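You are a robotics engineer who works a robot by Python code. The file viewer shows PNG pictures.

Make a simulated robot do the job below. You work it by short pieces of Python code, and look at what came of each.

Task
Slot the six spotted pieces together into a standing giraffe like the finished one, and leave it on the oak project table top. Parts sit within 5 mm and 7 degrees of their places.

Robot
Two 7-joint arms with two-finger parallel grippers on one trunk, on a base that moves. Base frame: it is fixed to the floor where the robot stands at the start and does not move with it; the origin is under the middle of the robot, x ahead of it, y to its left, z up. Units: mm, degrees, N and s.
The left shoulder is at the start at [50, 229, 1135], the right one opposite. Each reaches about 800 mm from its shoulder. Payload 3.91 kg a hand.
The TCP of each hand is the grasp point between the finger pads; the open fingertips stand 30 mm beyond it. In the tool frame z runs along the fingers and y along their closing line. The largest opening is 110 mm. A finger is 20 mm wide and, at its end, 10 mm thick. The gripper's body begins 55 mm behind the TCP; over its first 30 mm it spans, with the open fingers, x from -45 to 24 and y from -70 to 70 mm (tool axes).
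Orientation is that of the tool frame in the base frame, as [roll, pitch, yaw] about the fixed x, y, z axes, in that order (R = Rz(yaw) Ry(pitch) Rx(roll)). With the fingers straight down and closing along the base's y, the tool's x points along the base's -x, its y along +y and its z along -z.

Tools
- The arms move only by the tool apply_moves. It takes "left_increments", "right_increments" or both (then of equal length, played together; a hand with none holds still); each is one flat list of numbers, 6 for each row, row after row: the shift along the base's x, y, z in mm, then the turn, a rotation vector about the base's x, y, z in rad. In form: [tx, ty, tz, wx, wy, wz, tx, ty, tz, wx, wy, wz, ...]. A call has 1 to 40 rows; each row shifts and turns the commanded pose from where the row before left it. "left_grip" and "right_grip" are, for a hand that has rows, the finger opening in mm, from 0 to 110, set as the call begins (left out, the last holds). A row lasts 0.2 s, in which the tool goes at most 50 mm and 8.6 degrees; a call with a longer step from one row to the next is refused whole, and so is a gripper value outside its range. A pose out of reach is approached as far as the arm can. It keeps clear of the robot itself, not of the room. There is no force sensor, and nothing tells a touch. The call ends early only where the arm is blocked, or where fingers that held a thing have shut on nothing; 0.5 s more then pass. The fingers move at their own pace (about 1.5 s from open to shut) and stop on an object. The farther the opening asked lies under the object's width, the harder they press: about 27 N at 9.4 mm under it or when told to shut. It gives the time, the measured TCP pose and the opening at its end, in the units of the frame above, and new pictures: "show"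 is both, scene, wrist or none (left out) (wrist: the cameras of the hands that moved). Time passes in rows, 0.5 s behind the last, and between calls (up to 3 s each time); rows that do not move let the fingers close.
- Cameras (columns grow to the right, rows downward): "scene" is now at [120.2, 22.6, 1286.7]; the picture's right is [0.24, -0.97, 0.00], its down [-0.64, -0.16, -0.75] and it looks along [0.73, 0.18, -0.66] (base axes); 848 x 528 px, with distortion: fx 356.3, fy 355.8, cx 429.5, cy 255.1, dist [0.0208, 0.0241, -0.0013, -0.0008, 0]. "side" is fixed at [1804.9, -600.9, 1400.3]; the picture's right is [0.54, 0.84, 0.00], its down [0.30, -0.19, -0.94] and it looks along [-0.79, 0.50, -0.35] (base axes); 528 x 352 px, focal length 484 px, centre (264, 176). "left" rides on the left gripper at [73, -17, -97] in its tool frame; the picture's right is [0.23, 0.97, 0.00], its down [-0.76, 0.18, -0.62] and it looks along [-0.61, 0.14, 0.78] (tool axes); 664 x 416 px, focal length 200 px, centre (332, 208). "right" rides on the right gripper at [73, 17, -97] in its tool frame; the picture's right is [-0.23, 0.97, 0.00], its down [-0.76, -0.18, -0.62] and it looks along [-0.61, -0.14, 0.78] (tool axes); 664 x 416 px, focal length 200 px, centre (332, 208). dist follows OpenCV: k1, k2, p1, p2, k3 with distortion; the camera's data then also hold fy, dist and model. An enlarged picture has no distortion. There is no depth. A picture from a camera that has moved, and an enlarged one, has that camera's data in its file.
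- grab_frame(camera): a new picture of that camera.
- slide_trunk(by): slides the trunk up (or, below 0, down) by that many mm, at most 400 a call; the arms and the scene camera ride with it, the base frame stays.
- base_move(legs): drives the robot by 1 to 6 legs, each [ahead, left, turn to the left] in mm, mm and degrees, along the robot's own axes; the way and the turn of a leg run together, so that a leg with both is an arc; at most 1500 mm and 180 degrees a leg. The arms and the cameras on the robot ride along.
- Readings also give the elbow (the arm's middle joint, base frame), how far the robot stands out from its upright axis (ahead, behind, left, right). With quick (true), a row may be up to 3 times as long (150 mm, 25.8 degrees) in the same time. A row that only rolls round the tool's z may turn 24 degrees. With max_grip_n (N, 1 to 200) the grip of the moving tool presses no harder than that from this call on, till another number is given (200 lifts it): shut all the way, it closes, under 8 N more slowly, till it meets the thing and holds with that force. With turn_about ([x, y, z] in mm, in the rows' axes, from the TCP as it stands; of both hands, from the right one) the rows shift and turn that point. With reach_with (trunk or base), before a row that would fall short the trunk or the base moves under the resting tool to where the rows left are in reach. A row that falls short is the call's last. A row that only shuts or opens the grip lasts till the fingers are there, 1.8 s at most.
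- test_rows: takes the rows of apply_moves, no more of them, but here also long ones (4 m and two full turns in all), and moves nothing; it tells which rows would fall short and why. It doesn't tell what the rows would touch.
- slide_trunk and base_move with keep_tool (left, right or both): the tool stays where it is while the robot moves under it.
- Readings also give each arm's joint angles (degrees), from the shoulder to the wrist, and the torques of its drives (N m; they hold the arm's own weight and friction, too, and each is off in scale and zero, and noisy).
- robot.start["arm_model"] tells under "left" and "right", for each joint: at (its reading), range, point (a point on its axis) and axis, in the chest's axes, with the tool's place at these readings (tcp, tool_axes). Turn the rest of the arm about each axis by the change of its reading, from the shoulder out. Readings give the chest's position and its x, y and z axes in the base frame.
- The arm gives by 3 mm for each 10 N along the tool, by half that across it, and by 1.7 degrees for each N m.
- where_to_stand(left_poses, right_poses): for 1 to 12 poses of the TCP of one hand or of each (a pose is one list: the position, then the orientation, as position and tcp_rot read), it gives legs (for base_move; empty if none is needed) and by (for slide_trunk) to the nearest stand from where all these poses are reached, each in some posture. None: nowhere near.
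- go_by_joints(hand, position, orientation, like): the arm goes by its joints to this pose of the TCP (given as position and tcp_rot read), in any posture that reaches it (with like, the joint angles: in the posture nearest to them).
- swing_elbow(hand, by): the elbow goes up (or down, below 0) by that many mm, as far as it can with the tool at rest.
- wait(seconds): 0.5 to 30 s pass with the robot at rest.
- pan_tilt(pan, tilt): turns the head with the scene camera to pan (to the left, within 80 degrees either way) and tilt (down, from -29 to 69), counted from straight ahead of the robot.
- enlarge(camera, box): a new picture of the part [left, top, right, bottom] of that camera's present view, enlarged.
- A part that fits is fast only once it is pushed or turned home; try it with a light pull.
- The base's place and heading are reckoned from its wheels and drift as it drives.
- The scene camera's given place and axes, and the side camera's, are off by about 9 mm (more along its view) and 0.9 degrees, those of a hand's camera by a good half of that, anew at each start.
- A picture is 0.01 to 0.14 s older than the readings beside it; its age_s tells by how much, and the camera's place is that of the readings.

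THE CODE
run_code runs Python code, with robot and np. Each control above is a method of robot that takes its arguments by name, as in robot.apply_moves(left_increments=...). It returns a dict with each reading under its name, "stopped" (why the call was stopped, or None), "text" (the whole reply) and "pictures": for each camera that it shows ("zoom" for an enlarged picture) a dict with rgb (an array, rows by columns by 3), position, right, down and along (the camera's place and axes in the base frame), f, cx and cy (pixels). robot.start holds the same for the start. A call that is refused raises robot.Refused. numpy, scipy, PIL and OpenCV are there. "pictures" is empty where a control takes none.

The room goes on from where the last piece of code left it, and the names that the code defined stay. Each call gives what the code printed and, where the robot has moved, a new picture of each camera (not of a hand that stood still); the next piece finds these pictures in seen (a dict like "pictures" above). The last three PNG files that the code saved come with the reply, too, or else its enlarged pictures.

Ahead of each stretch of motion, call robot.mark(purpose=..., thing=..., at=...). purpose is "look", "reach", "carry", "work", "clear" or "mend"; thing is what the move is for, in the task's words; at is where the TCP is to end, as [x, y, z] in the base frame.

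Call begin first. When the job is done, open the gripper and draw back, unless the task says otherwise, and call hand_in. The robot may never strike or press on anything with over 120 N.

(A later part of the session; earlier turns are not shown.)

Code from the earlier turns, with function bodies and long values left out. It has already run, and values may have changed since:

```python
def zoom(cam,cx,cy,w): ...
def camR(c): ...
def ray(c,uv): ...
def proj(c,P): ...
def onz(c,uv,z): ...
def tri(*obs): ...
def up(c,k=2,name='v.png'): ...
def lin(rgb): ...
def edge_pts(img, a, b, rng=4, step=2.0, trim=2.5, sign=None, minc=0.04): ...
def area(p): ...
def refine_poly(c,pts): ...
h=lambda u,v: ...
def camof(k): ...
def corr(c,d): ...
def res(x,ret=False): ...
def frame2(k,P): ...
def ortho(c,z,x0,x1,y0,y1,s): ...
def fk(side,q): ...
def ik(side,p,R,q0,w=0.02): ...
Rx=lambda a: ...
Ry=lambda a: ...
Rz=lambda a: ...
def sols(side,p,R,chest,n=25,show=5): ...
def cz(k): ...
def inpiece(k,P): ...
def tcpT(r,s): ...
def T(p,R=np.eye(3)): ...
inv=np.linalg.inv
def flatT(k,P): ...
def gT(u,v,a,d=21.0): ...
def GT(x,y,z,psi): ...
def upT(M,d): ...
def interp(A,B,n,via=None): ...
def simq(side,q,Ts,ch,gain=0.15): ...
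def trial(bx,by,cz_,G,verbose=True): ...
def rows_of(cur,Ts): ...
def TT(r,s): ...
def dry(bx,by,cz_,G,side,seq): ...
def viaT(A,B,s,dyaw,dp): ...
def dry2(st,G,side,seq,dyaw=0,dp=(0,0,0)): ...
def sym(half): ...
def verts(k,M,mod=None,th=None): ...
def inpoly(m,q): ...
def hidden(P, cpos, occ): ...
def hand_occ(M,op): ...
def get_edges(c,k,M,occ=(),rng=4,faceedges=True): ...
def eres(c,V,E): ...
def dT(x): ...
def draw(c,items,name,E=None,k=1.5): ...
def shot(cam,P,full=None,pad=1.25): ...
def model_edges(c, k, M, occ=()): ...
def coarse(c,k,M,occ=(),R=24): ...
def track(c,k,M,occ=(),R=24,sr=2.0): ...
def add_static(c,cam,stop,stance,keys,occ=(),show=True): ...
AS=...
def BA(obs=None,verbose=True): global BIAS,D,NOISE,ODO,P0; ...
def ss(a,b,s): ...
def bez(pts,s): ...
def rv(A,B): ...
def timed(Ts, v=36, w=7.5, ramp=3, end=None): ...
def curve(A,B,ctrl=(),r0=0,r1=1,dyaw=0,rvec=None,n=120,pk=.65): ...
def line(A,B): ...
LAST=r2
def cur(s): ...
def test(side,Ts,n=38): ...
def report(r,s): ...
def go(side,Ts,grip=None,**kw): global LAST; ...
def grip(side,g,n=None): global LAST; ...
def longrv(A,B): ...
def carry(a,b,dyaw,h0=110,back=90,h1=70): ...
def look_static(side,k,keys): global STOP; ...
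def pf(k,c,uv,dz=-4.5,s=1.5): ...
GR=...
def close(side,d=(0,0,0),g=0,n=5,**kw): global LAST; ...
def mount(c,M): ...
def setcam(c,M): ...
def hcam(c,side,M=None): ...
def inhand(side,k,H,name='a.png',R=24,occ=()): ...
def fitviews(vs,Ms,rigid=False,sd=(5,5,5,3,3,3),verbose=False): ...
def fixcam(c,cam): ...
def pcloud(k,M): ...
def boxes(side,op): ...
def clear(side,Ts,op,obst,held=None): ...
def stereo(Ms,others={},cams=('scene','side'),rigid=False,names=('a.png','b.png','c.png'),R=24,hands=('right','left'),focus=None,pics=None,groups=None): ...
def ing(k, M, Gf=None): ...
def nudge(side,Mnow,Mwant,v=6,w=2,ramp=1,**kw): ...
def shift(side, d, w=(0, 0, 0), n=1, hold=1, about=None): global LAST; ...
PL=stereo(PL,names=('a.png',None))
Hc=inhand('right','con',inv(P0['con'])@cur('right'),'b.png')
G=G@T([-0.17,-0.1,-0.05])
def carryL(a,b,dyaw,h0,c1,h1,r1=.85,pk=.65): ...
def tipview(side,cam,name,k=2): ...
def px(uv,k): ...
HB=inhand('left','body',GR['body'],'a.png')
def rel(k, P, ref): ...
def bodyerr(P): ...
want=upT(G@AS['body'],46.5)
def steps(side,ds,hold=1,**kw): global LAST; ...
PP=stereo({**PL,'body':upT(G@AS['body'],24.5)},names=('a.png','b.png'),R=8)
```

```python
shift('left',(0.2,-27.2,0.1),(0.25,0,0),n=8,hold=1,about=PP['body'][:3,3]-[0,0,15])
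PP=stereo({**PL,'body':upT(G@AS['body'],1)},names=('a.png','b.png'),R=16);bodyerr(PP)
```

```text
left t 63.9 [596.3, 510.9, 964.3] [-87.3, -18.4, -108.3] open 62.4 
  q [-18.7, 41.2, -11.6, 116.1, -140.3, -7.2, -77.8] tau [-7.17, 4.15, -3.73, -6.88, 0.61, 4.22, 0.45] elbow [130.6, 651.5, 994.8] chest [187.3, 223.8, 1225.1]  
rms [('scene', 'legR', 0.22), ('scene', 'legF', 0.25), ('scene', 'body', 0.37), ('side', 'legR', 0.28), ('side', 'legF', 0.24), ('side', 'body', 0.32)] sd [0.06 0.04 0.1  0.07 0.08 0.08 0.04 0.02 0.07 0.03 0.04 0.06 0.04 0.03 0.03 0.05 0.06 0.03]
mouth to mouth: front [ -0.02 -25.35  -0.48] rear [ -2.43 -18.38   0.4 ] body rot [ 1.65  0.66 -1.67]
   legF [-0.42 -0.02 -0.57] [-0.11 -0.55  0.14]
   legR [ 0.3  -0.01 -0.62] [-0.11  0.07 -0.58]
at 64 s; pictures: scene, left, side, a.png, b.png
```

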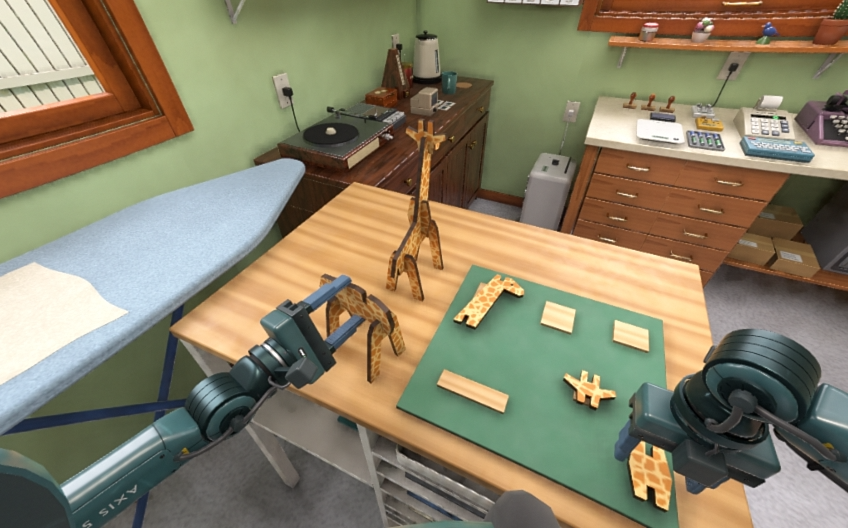

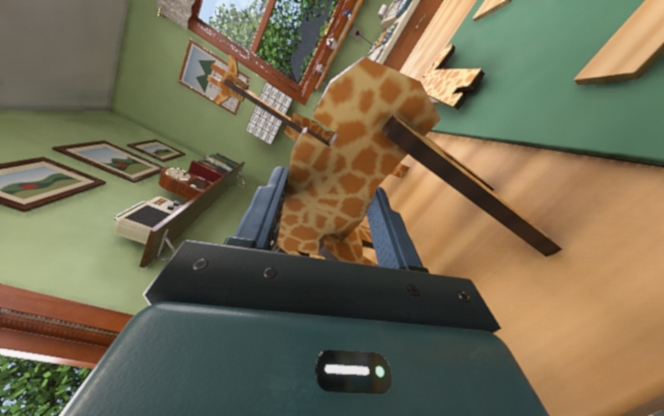

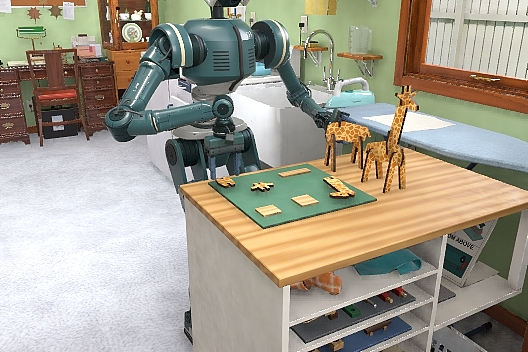

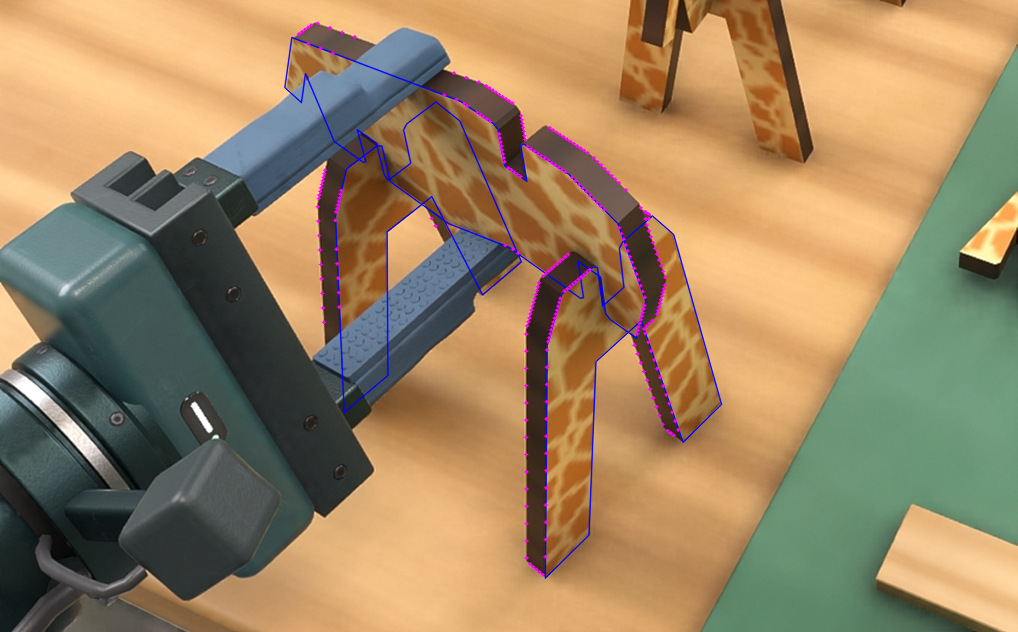

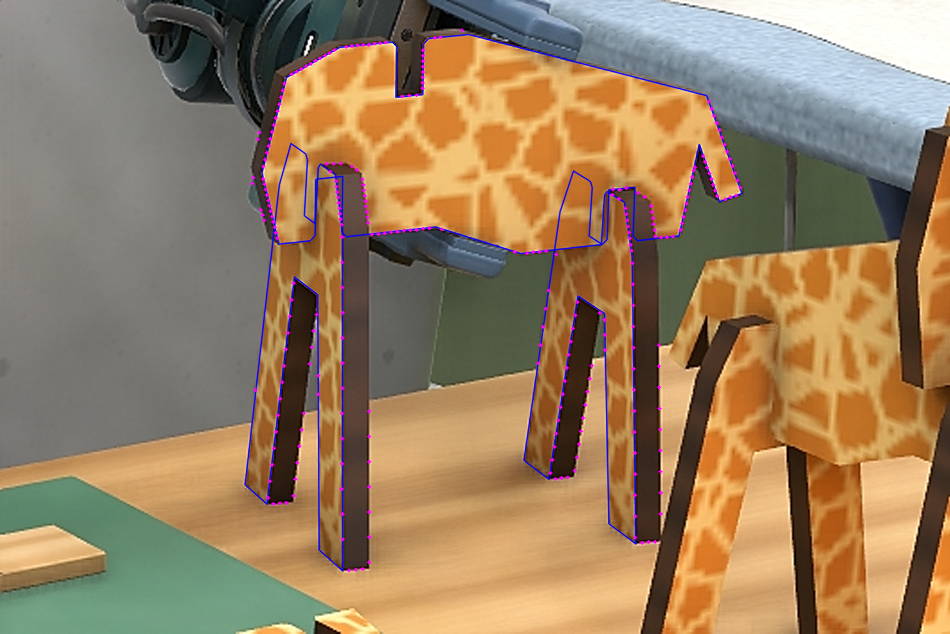

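```python
robot.mark(purpose='mend',thing='spotted body piece caught in the rear slot',at=(cur('left')[:3,3]+[0,0,3]).round(1).tolist())
shift('left',(0,14,0),n=4,hold=1)
PP=stereo(PP,names=('a.png','b.png'),R=14);bodyerr(PP)
HB2=inhand('left','body',HB,'c.png')
```

```text
left t 65.0 [596.2, 510.7, 964.9] [-89.0, -19.6, -107.7] open 62.4 
  q [-19.2, 40.7, -10.2, 117.7, -139.5, -3.9, -77.7] tau [0.57, 4.52, 1.93, 4.33, 0.39, 0.37, 0.23] elbow [127.3, 650.0, 991.6] chest [188.9, 224.5, 1223.7]  
rms [('scene', 'legR', 0.14), ('scene', 'legF', 0.15), ('scene', 'body', 0.23), ('side', 'legR', 0.2), ('side', 'legF', 0.36), ('side', 'body', 0.36)] sd [0.06 0.04 0.11 0.07 0.09 0.08 0.05 0.02 0.07 0.03 0.04 0.06 0.04 0.03 0.03 0.04 0.06 0.03]
mouth to mouth: front [  0.09 -23.65  -0.13] rear [ -2.33 -18.16   0.  ] body rot [ 0.18  0.64 -0.84]
   legF [-0.88 -0.1  -1.32] [-0.04  0.07 -0.08]
   legR [ 0.14 -0.09 -0.4 ] [-0.02  0.12 -0.75]
in hand body 28 0.16 [-62.46   1.24  22.18] rot vs plan [4.92 0.36 0.08]
at 65 s; pictures: scene, side, a.png, b.png, c.png
```

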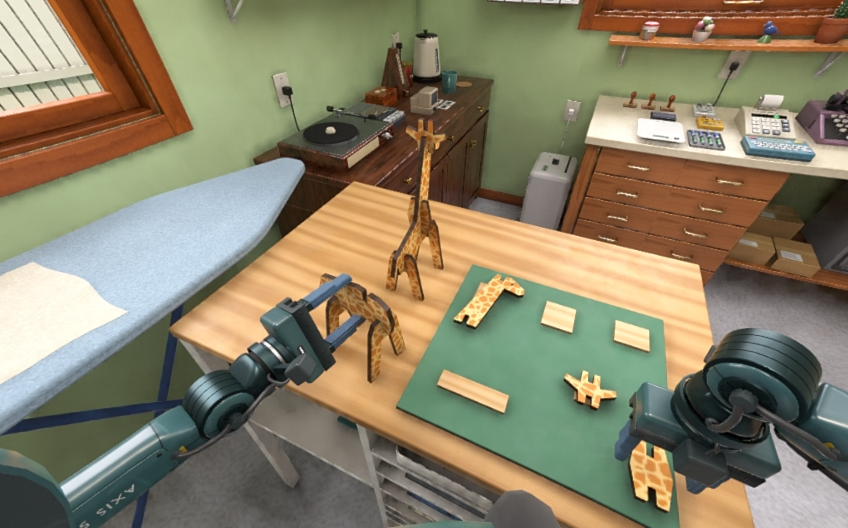

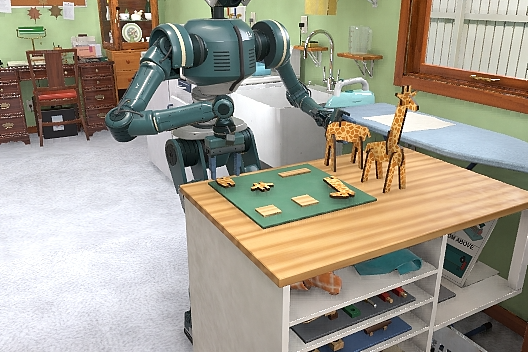

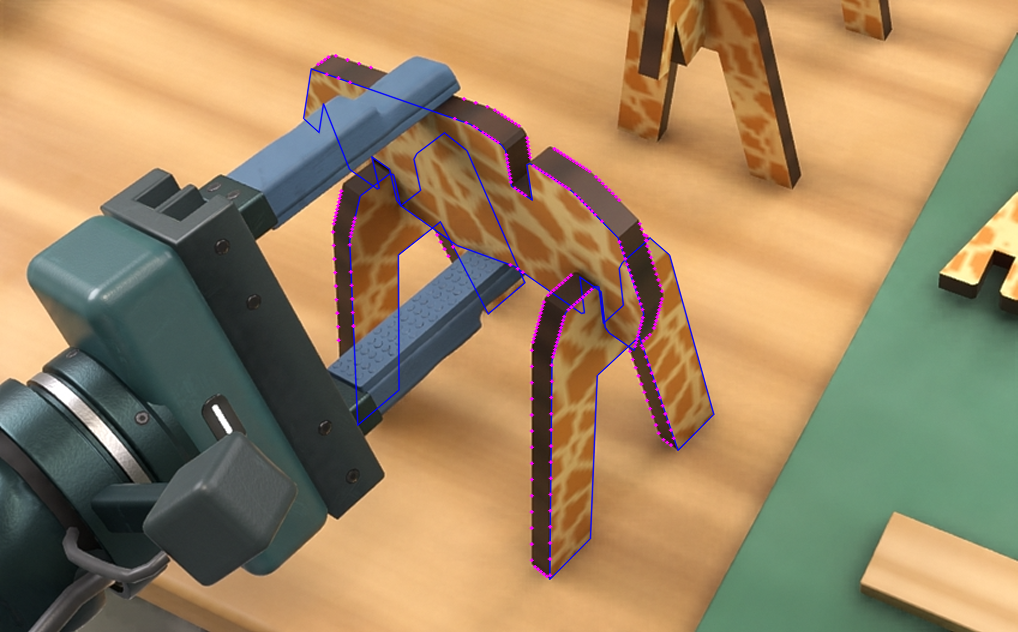

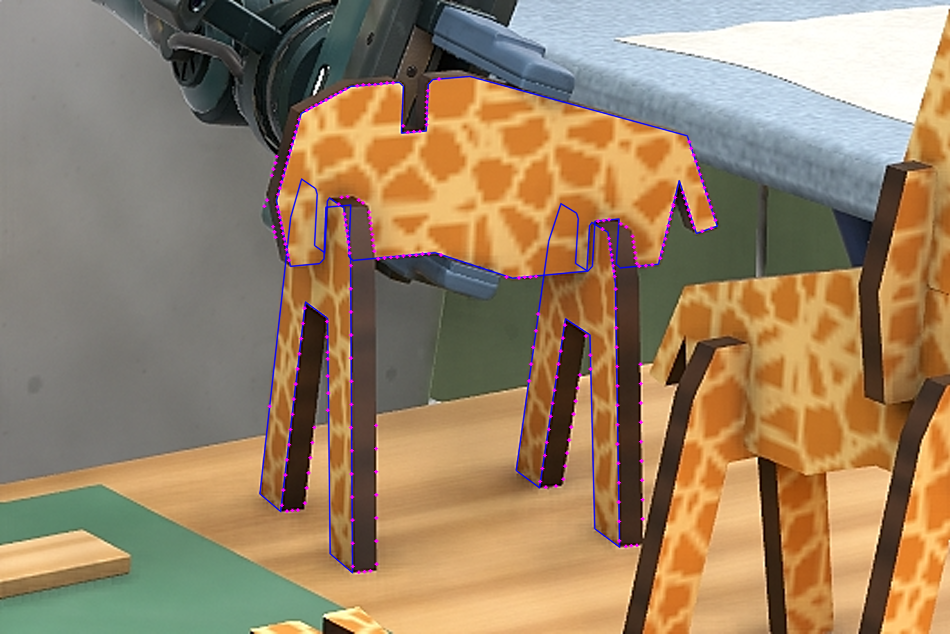

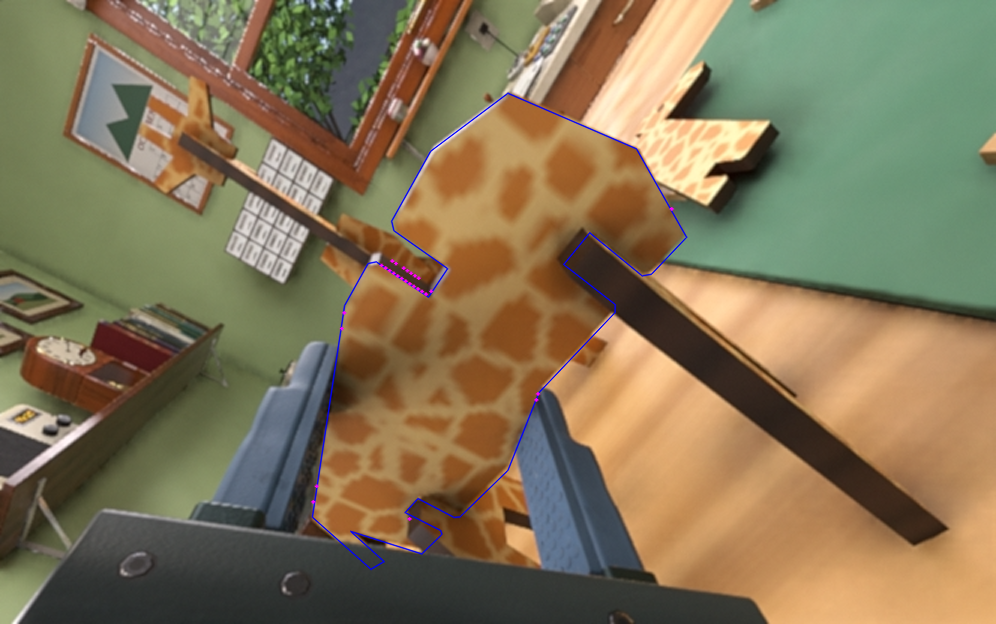

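```python
steps('left',[(0,2.5,0),(0,2.5,0),(0.3,2,0)],hold=3)
PP=stereo(PP,names=(None,'b.png'),R=10);bodyerr(PP)
```

```text
left t 66.3 [595.2, 511.0, 967.7] [-89.8, -20.3, -107.5] open 62.4 
  q [-19.5, 40.5, -9.3, 118.6, -139.0, -2.2, -77.3] tau [4.73, 4.73, 4.01, 7.22, 0.12, -1.03, 0.02] elbow [127.0, 651.5, 993.9] chest [189.3, 224.8, 1223.9]  
rms [('scene', 'legR', 0.12), ('scene', 'legF', 0.13), ('scene', 'body', 0.21), ('side', 'legR', 0.14), ('side', 'legF', 0.41), ('side', 'body', 0.29)] sd [0.05 0.04 0.09 0.07 0.08 0.07 0.05 0.03 0.08 0.03 0.04 0.06 0.04 0.03 0.03 0.04 0.05 0.03]
mouth to mouth: front [  0.1  -20.19   0.21] rear [ -1.23 -16.15   0.06] body rot [-0.45  0.65 -0.06]
   legF [-0.9  -0.23 -1.34] [-0.03  0.67 -0.03]
   legR [ 0.39 -0.16  0.04] [-0.02  0.15 -0.05]
at 66 s; pictures: scene, side, b.png
```

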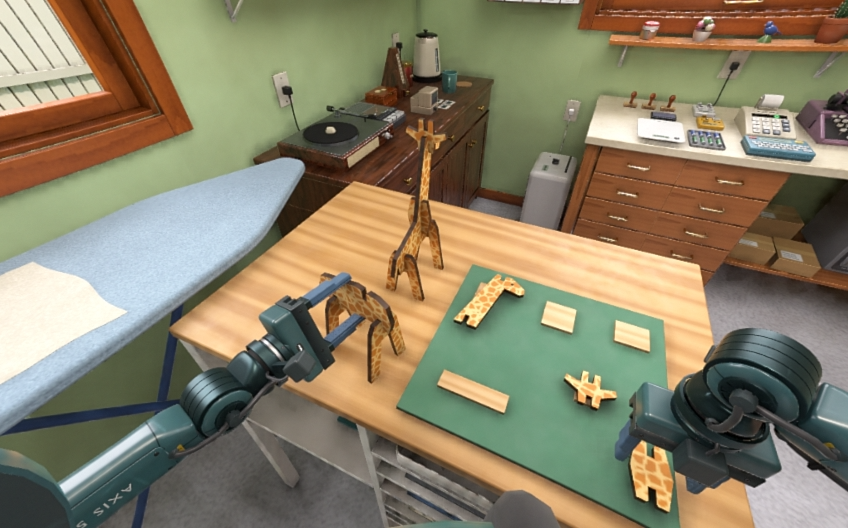

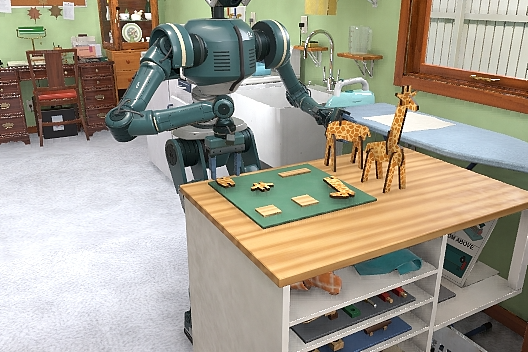

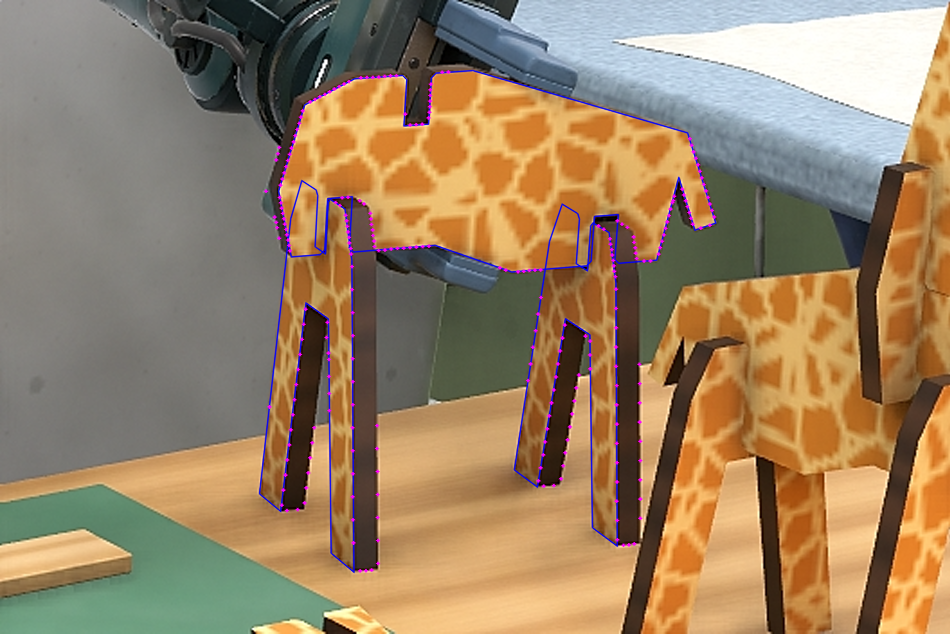

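```python
steps('left',[(0.4,-0.8,0),(0.5,-0.6,0)],hold=2)
PP=stereo(PP,names=(None,'b.png'),R=6);bodyerr(PP)
```

```text
left t 67.2 [594.9, 509.0, 966.8] [-89.8, -20.3, -107.5] open 62.4 
  q [-19.6, 40.3, -9.4, 118.6, -139.1, -2.2, -77.5] tau [4.07, 4.54, 3.78, 7.4, 0.13, -0.97, 0.1] elbow [123.9, 646.0, 990.9] chest [189.3, 224.8, 1223.9]  
rms [('scene', 'legR', 0.16), ('scene', 'legF', 0.15), ('scene', 'body', 0.27), ('side', 'legR', 0.48), ('side', 'legF', 0.4), ('side', 'body', 0.24)] sd [0.06 0.04 0.11 0.07 0.09 0.08 0.05 0.03 0.08 0.03 0.04 0.06 0.04 0.03 0.04 0.05 0.06 0.03]
mouth to mouth: front [  0.28 -21.12   0.16] rear [  0.14 -17.13   0.22] body rot [-0.41  0.67 -0.04]
   legF [-0.92 -0.21 -1.18] [-0.03  0.68 -0.62]
   legR [ 0.45 -0.13  0.04] [-0.05  0.28 -0.06]
at 67 s; pictures: scene, side, b.png
```

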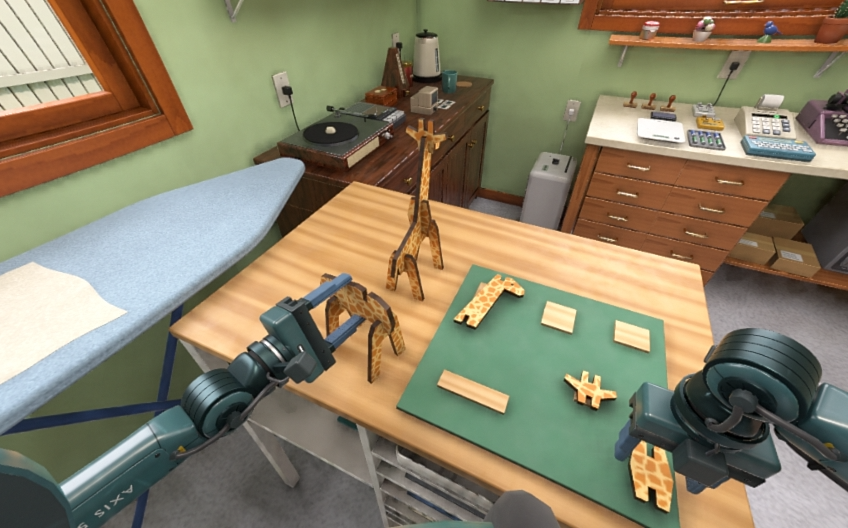

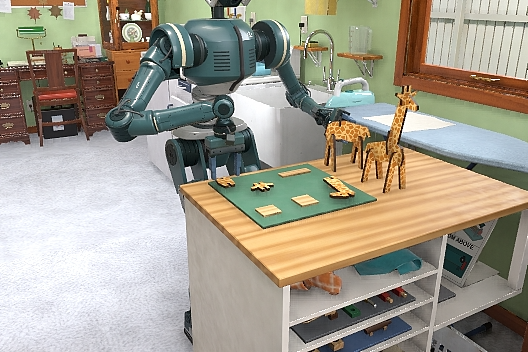

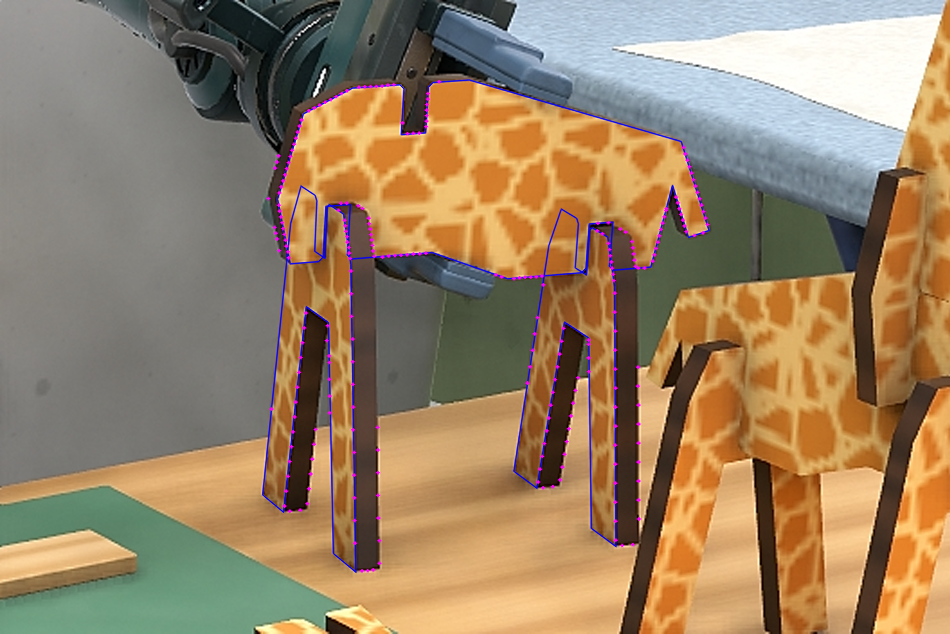

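```python
robot.mark(purpose='work',thing='spotted body piece into both leg pieces',at=(G@AS['body']@HB)[:3,3].round(1).tolist())
steps('left',[(0,-1,0),(0,-1,0),(0,-1.5,0),(0,-1.5,0)],hold=1)
PP['body']=upT(PP['body'],-4.5)
PP=stereo(PP,names=(None,'b.png'),R=12);bodyerr(PP)
```

```text
left t 68.3 [595.9, 511.0, 961.5] [-89.7, -20.3, -107.5] open 62.4 
  q [-19.1, 40.5, -10.4, 117.4, -139.1, -3.4, -77.6] tau [4.0, 4.59, 3.51, 7.62, 0.16, -0.99, 0.13] elbow [129.2, 645.8, 995.6] chest [189.3, 224.8, 1223.9]  
rms [('scene', 'legR', 0.16), ('scene', 'legF', 0.16), ('scene', 'body', 0.18), ('side', 'legR', 0.14), ('side', 'legF', 0.43), ('side', 'body', 0.42)] sd [0.06 0.04 0.09 0.07 0.08 0.08 0.04 0.02 0.07 0.03 0.04 0.06 0.04 0.03 0.03 0.04 0.05 0.03]
mouth to mouth: front [ -0.03 -26.78   0.11] rear [ -0.14 -22.63   0.11] body rot [-0.46  0.64 -0.07]
   legF [-0.81 -0.05 -1.24] [-0.19  0.62 -0.56]
   legR [ 0.68 -0.07 -0.3 ] [-0.06  0.59  0.1 ]
at 68 s; pictures: scene, left, side, b.png
```

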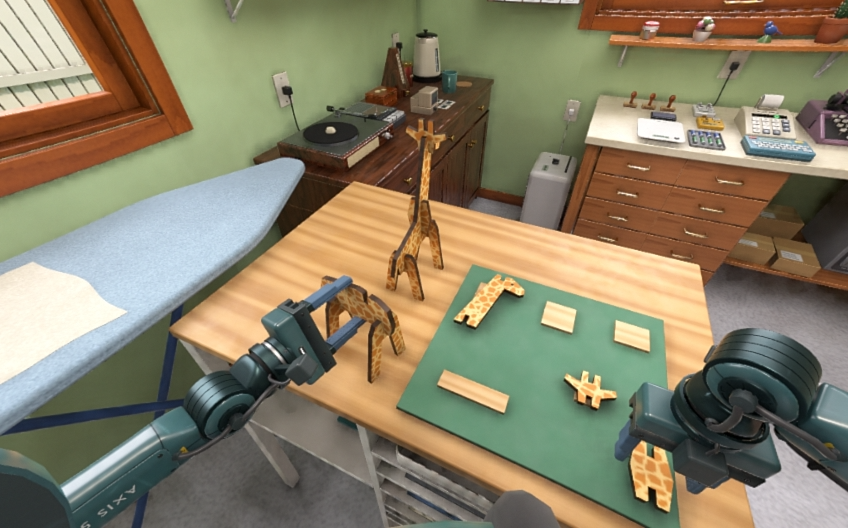

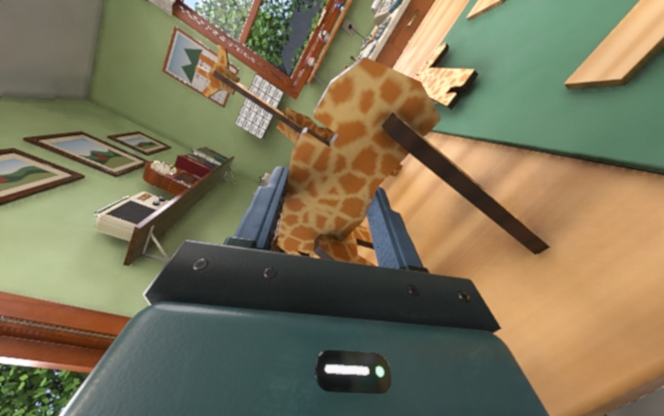

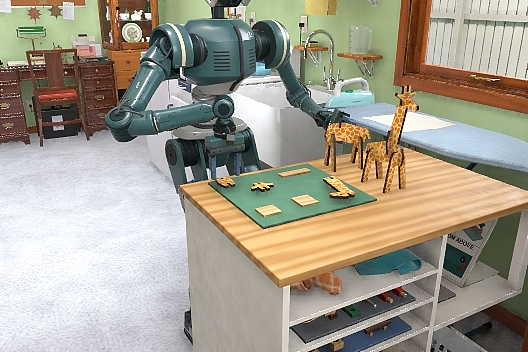

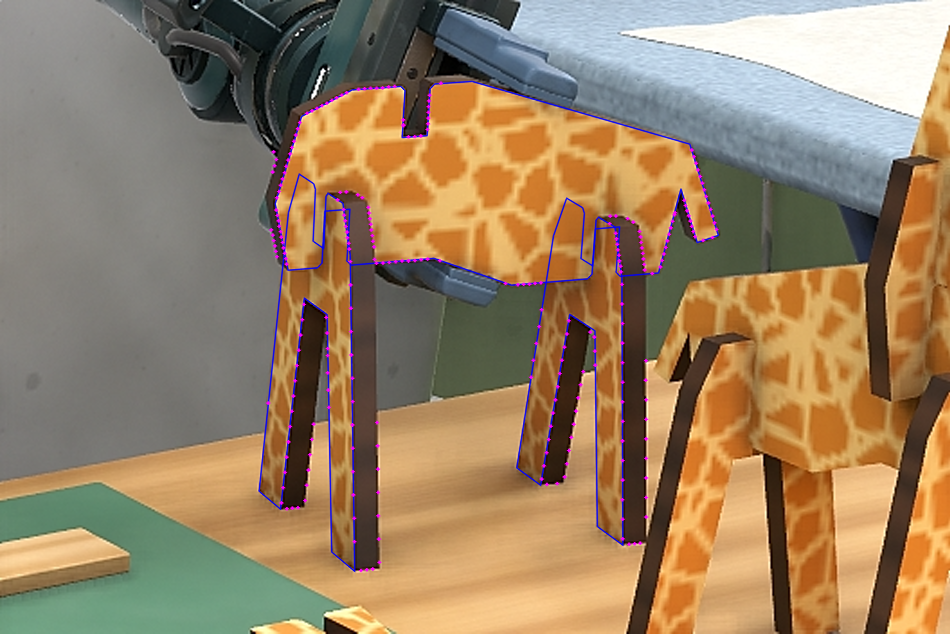

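```python
steps('left',[(-0.3,-2.5,0.3),(0,-3,0),(0,-3,0),(0,-2.5,0),(0,-2,0),(0,-1.5,0)],hold=1)
PP['body']=upT(PP['body'],-11)
PP=stereo(PP,names=('a.png','b.png'),R=14);bodyerr(PP)
```

```text
left t 69.8 [595.7, 510.9, 946.7] [-89.5, -20.3, -107.7] open 62.4 
  q [-18.6, 41.1, -12.7, 115.0, -139.3, -6.5, -77.5] tau [2.86, 4.51, 3.63, 6.27, 0.08, -0.46, -0.01] elbow [132.5, 652.8, 991.5] chest [189.0, 224.7, 1224.0]  
rms [('scene', 'legR', 0.19), ('scene', 'legF', 0.15), ('scene', 'body', 0.29), ('side', 'legR', 0.16), ('side', 'legF', 0.2), ('side', 'body', 0.38)] sd [0.07 0.04 0.1  0.07 0.08 0.09 0.04 0.02 0.07 0.03 0.04 0.05 0.04 0.03 0.04 0.05 0.05 0.03]
mouth to mouth: front [ -0.27 -39.93   0.01] rear [ -0.08 -36.19   0.21] body rot [-0.19  0.59  0.07]
   legF [-0.79 -0.2  -1.23] [-0.1   0.6  -0.64]
   legR [ 0.64 -0.07 -0.4 ] [-0.1   0.63  0.11]
at 70 s; pictures: scene, left, side, a.png, b.png
```

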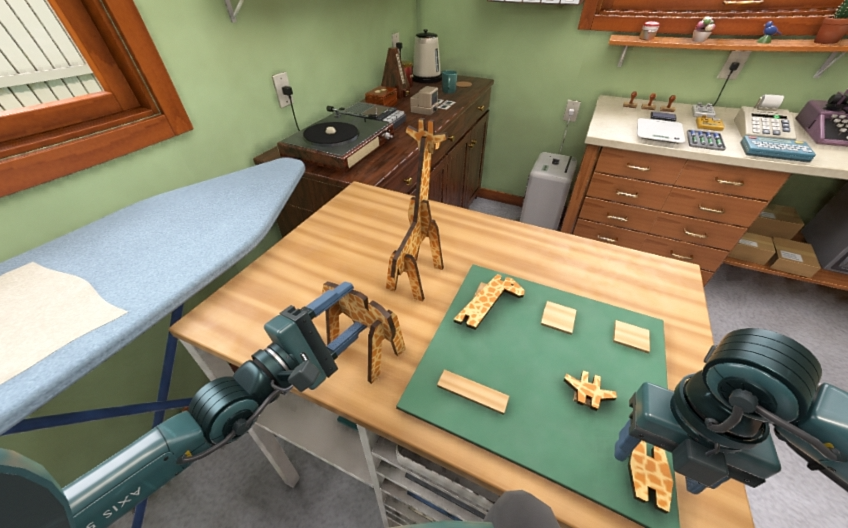

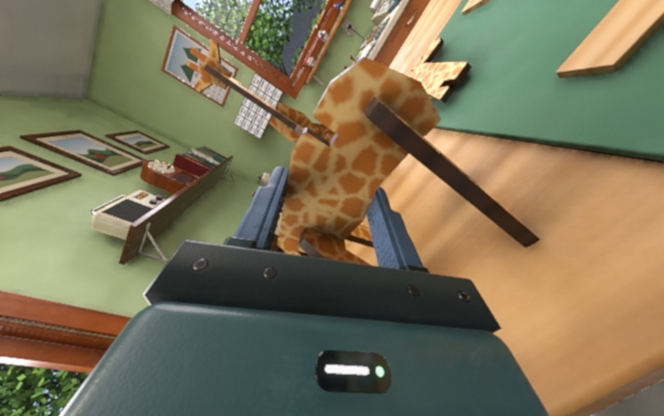

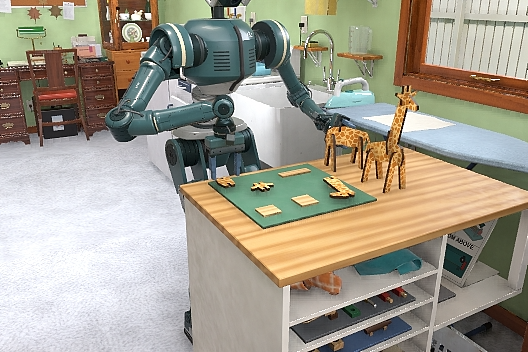

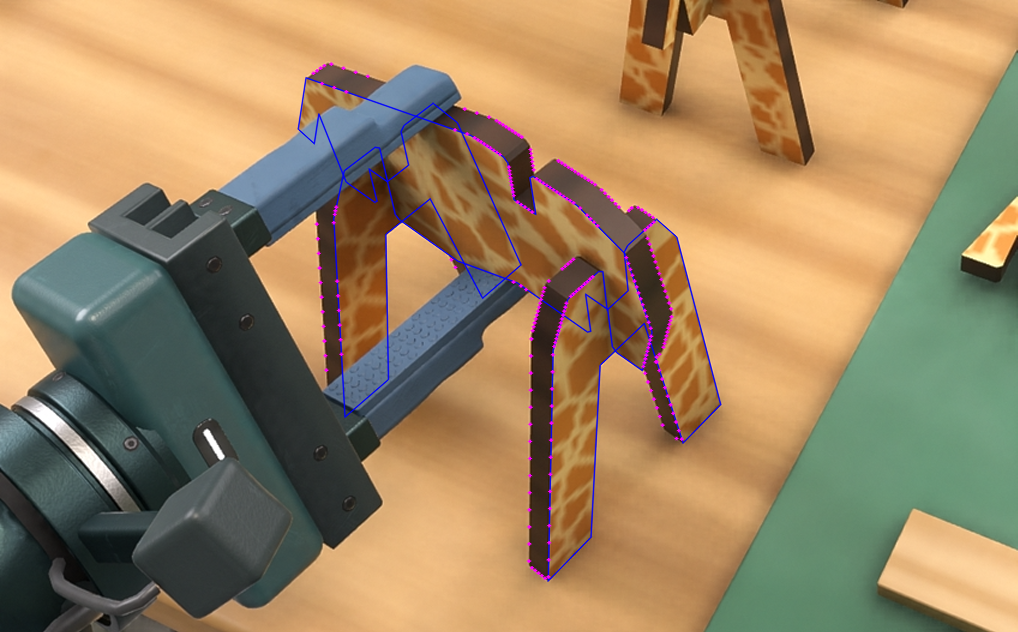

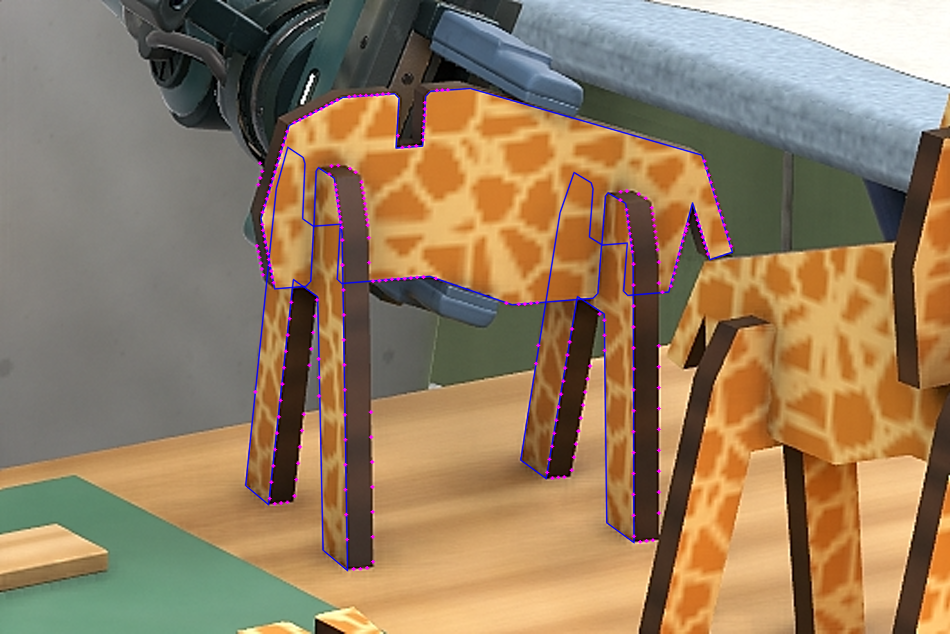

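```python
steps('left',[(0,-2,0),(0,-2,0),(0,-1.5,0)],hold=2)
steps('left',[(0,3,0),(0,3,0),(0,3,0),(0,2,0)],hold=2)
Pg={k:upT(PP[k],2 if k!='body' else 4) for k in PP}
PP=stereo(Pg,names=('a.png','b.png'),R=14);bodyerr(PP)
```

```text
left t 70.9 [595.5, 510.9, 946.3] [-88.6, -20.4, -107.9] open 62.4 
  q [-18.3, 41.2, -13.3, 114.3, -139.4, -8.1, -77.4] tau [-1.72, 4.89, 0.71, 1.34, 0.09, 1.52, -0.05] elbow [129.8, 651.6, 994.5] chest [188.5, 225.4, 1225.4]  
left t 72.2 [596.5, 511.1, 951.9] [-89.8, -20.3, -107.5] open 62.4 
  q [-18.8, 40.9, -11.8, 115.9, -139.0, -5.2, -77.8] tau [4.1, 4.96, 4.01, 7.74, 0.04, -1.1, -0.02] elbow [127.4, 647.6, 991.1] chest [189.7, 225.7, 1225.1]  
rms [('scene', 'legR', 0.2), ('scene', 'legF', 0.15), ('scene', 'body', 0.22), ('side', 'legR', 0.15), ('side', 'legF', 0.19), ('side', 'body', 0.43)] sd [0.06 0.04 0.1  0.07 0.08 0.08 0.04 0.02 0.07 0.03 0.04 0.05 0.04 0.03 0.03 0.04 0.05 0.03]
mouth to mouth: front [  0.11 -36.13   0.16] rear [ -0.01 -32.14   0.27] body rot [-0.49  0.64 -0.06]
   legF [-0.66 -0.25 -1.44] [-0.08  0.7  -0.11]
   legR [ 0.45 -0.12 -0.35] [-0.06  0.59  0.41]
at 72 s; pictures: scene, left, side, a.png, b.png
```

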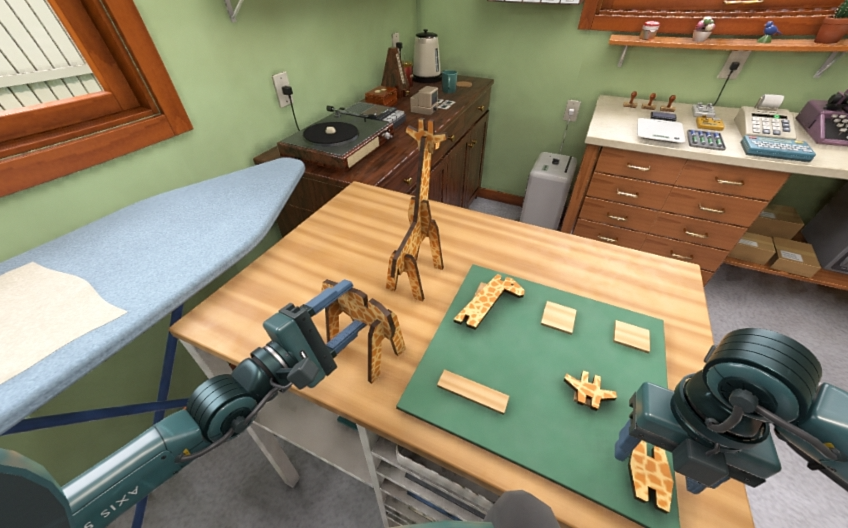

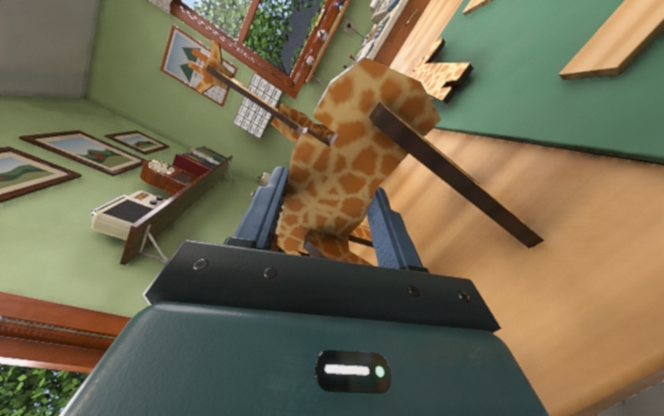

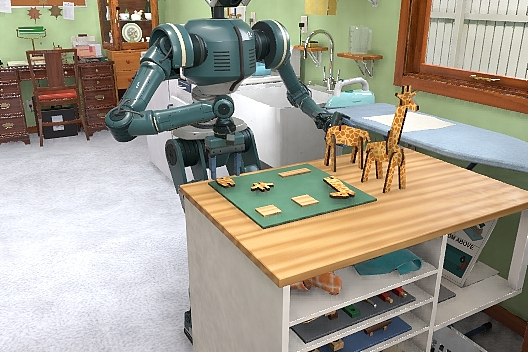

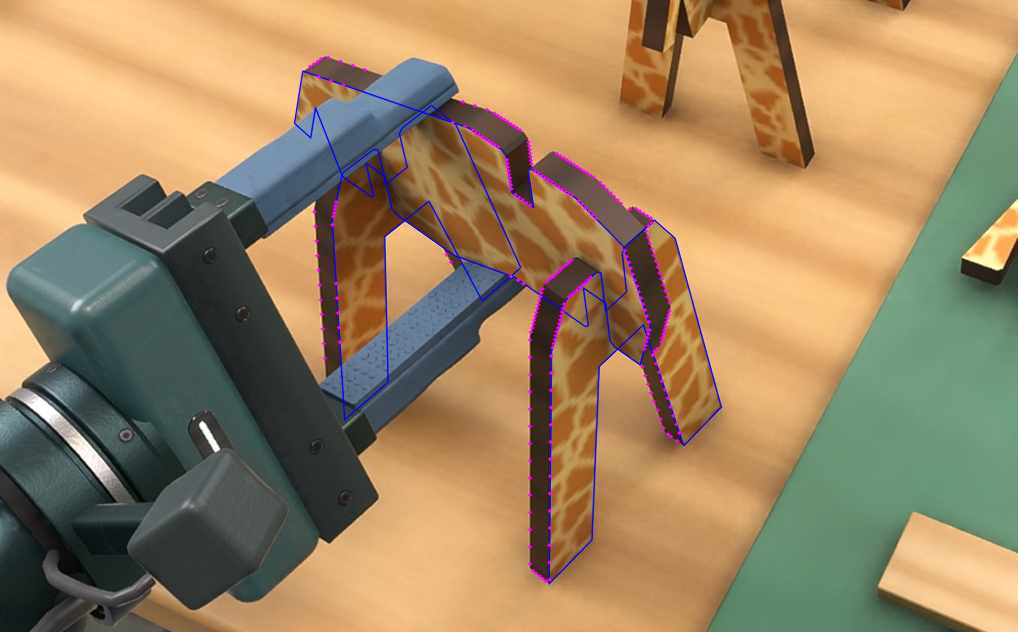

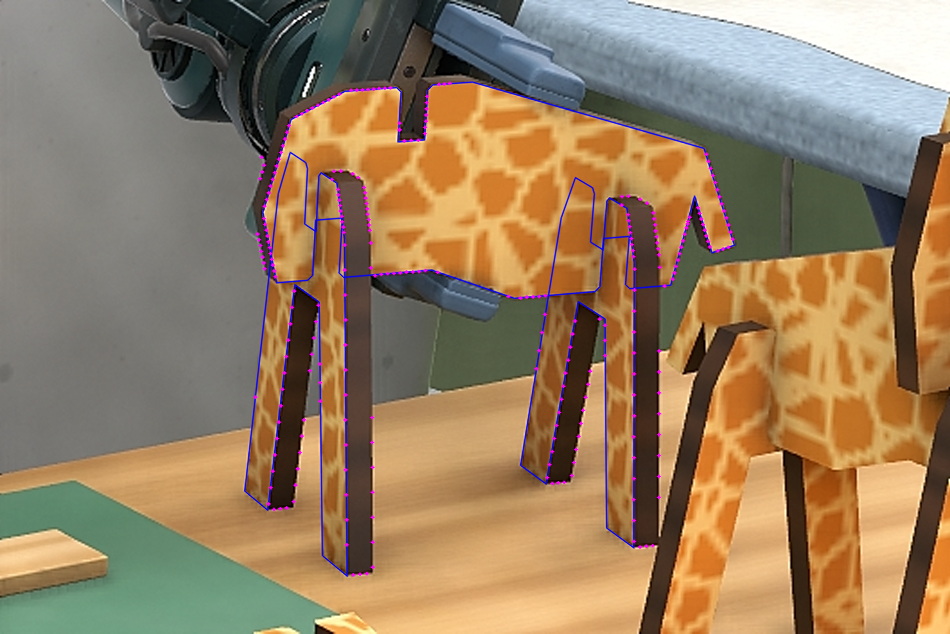

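```python
steps('left',[(0.3,-2,0),(0,-3,0),(0,-3,0),(0,-3,0),(0,-3,0),(0,0,0),(0,0,0),(0,3,0),(0,3,0),(0,2.5,0)],hold=1)
PP['body']=upT(PP['body'],-3.9)
PP=stereo(PP,names=(None,'b.png'),R=6);bodyerr(PP)
# right hand: collar
Hc=inhand('right','con',Hc,None)
A=cur('right');a=A@inv(Hc)@GR['con']
robot.mark(purpose='reach',thing='spotted collar piece',at=a[:3,3].round(1).tolist())
go('right',curve(A,upT(a,0.5),[a[:3,3]+[0,0,12]]),v=14,ramp=1)
H=inhand('right','con',GR['con'],'a.png')
if np.linalg.norm(H[:2,3]-GR['con'][:2,3])<3.5 and 20<H[2,3]<25:
    A=cur('right');close('right',0.8*((A@inv(H)@GR['con'])[:3,3]-A[:3,3]))
    HC=inhand('right','con',GR['con'],'a.png')
```

```text
left t 74.5 [593.5, 510.9, 947.6] [-89.5, -20.4, -107.5] open 62.4 
  q [-19.0, 41.1, -12.4, 115.2, -138.9, -6.5, -78.0] tau [2.11, 4.51, 3.69, 6.57, 0.09, -0.53, 0.01] elbow [130.0, 650.5, 991.0] chest [189.7, 225.6, 1224.9]  
rms [('scene', 'legR', 0.16), ('scene', 'legF', 0.15), ('scene', 'body', 0.17), ('side', 'legR', 0.14), ('side', 'legF', 0.28), ('side', 'body', 0.49)] sd [0.06 0.04 0.09 0.06 0.07 0.08 0.04 0.02 0.06 0.03 0.04 0.05 0.04 0.03 0.03 0.04 0.05 0.03]
mouth to mouth: front [ -0.18 -39.98   0.26] rear [  0.05 -36.07   0.24] body rot [-0.26  0.69  0.05]
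   legF [-0.42 -0.19 -0.83] [-0.01  0.71 -0.39]
   legR [ 0.33 -0.19  0.5 ] [-0.02  0.79  0.07]
in hand con 173 0.10 [-2.12 37.7  48.87] rot vs plan [-0.57  0.1   0.13]
right t 75.5 [568.8, 48.7, 879.9] [-179.8, 0.0, -3.8] open 67.4 
  q [27.9, 48.8, -47.3, 119.6, -126.5, 97.6, 64.0] tau [7.75, 5.56, 4.58, 3.37, -0.04, -0.19, -0.08] elbow [404.6, -205.2, 1040.3] chest [189.7, 225.5, 1225.1]  
in hand con 169 0.09 [ 1.21 37.79 22.95] rot vs plan [-0.15  0.26  0.13]
right t 76.8 [566.4, 49.9, 879.0] [-180.0, 0.0, -3.7] open 47.0 
  q [27.9, 48.5, -47.7, 119.8, -127.0, 98.0, 64.4] tau [8.45, 5.02, 4.69, 2.72, 0.02, -0.17, -0.09] elbow [407.9, -204.6, 1038.2] chest [189.7, 225.5, 1225.1]  
in hand con 164 0.08 [-0.26 36.88 22.36] rot vs plan [-0.01  0.05  0.11]
at 77 s; pictures: scene, right, left, side, b.png, a.png
```

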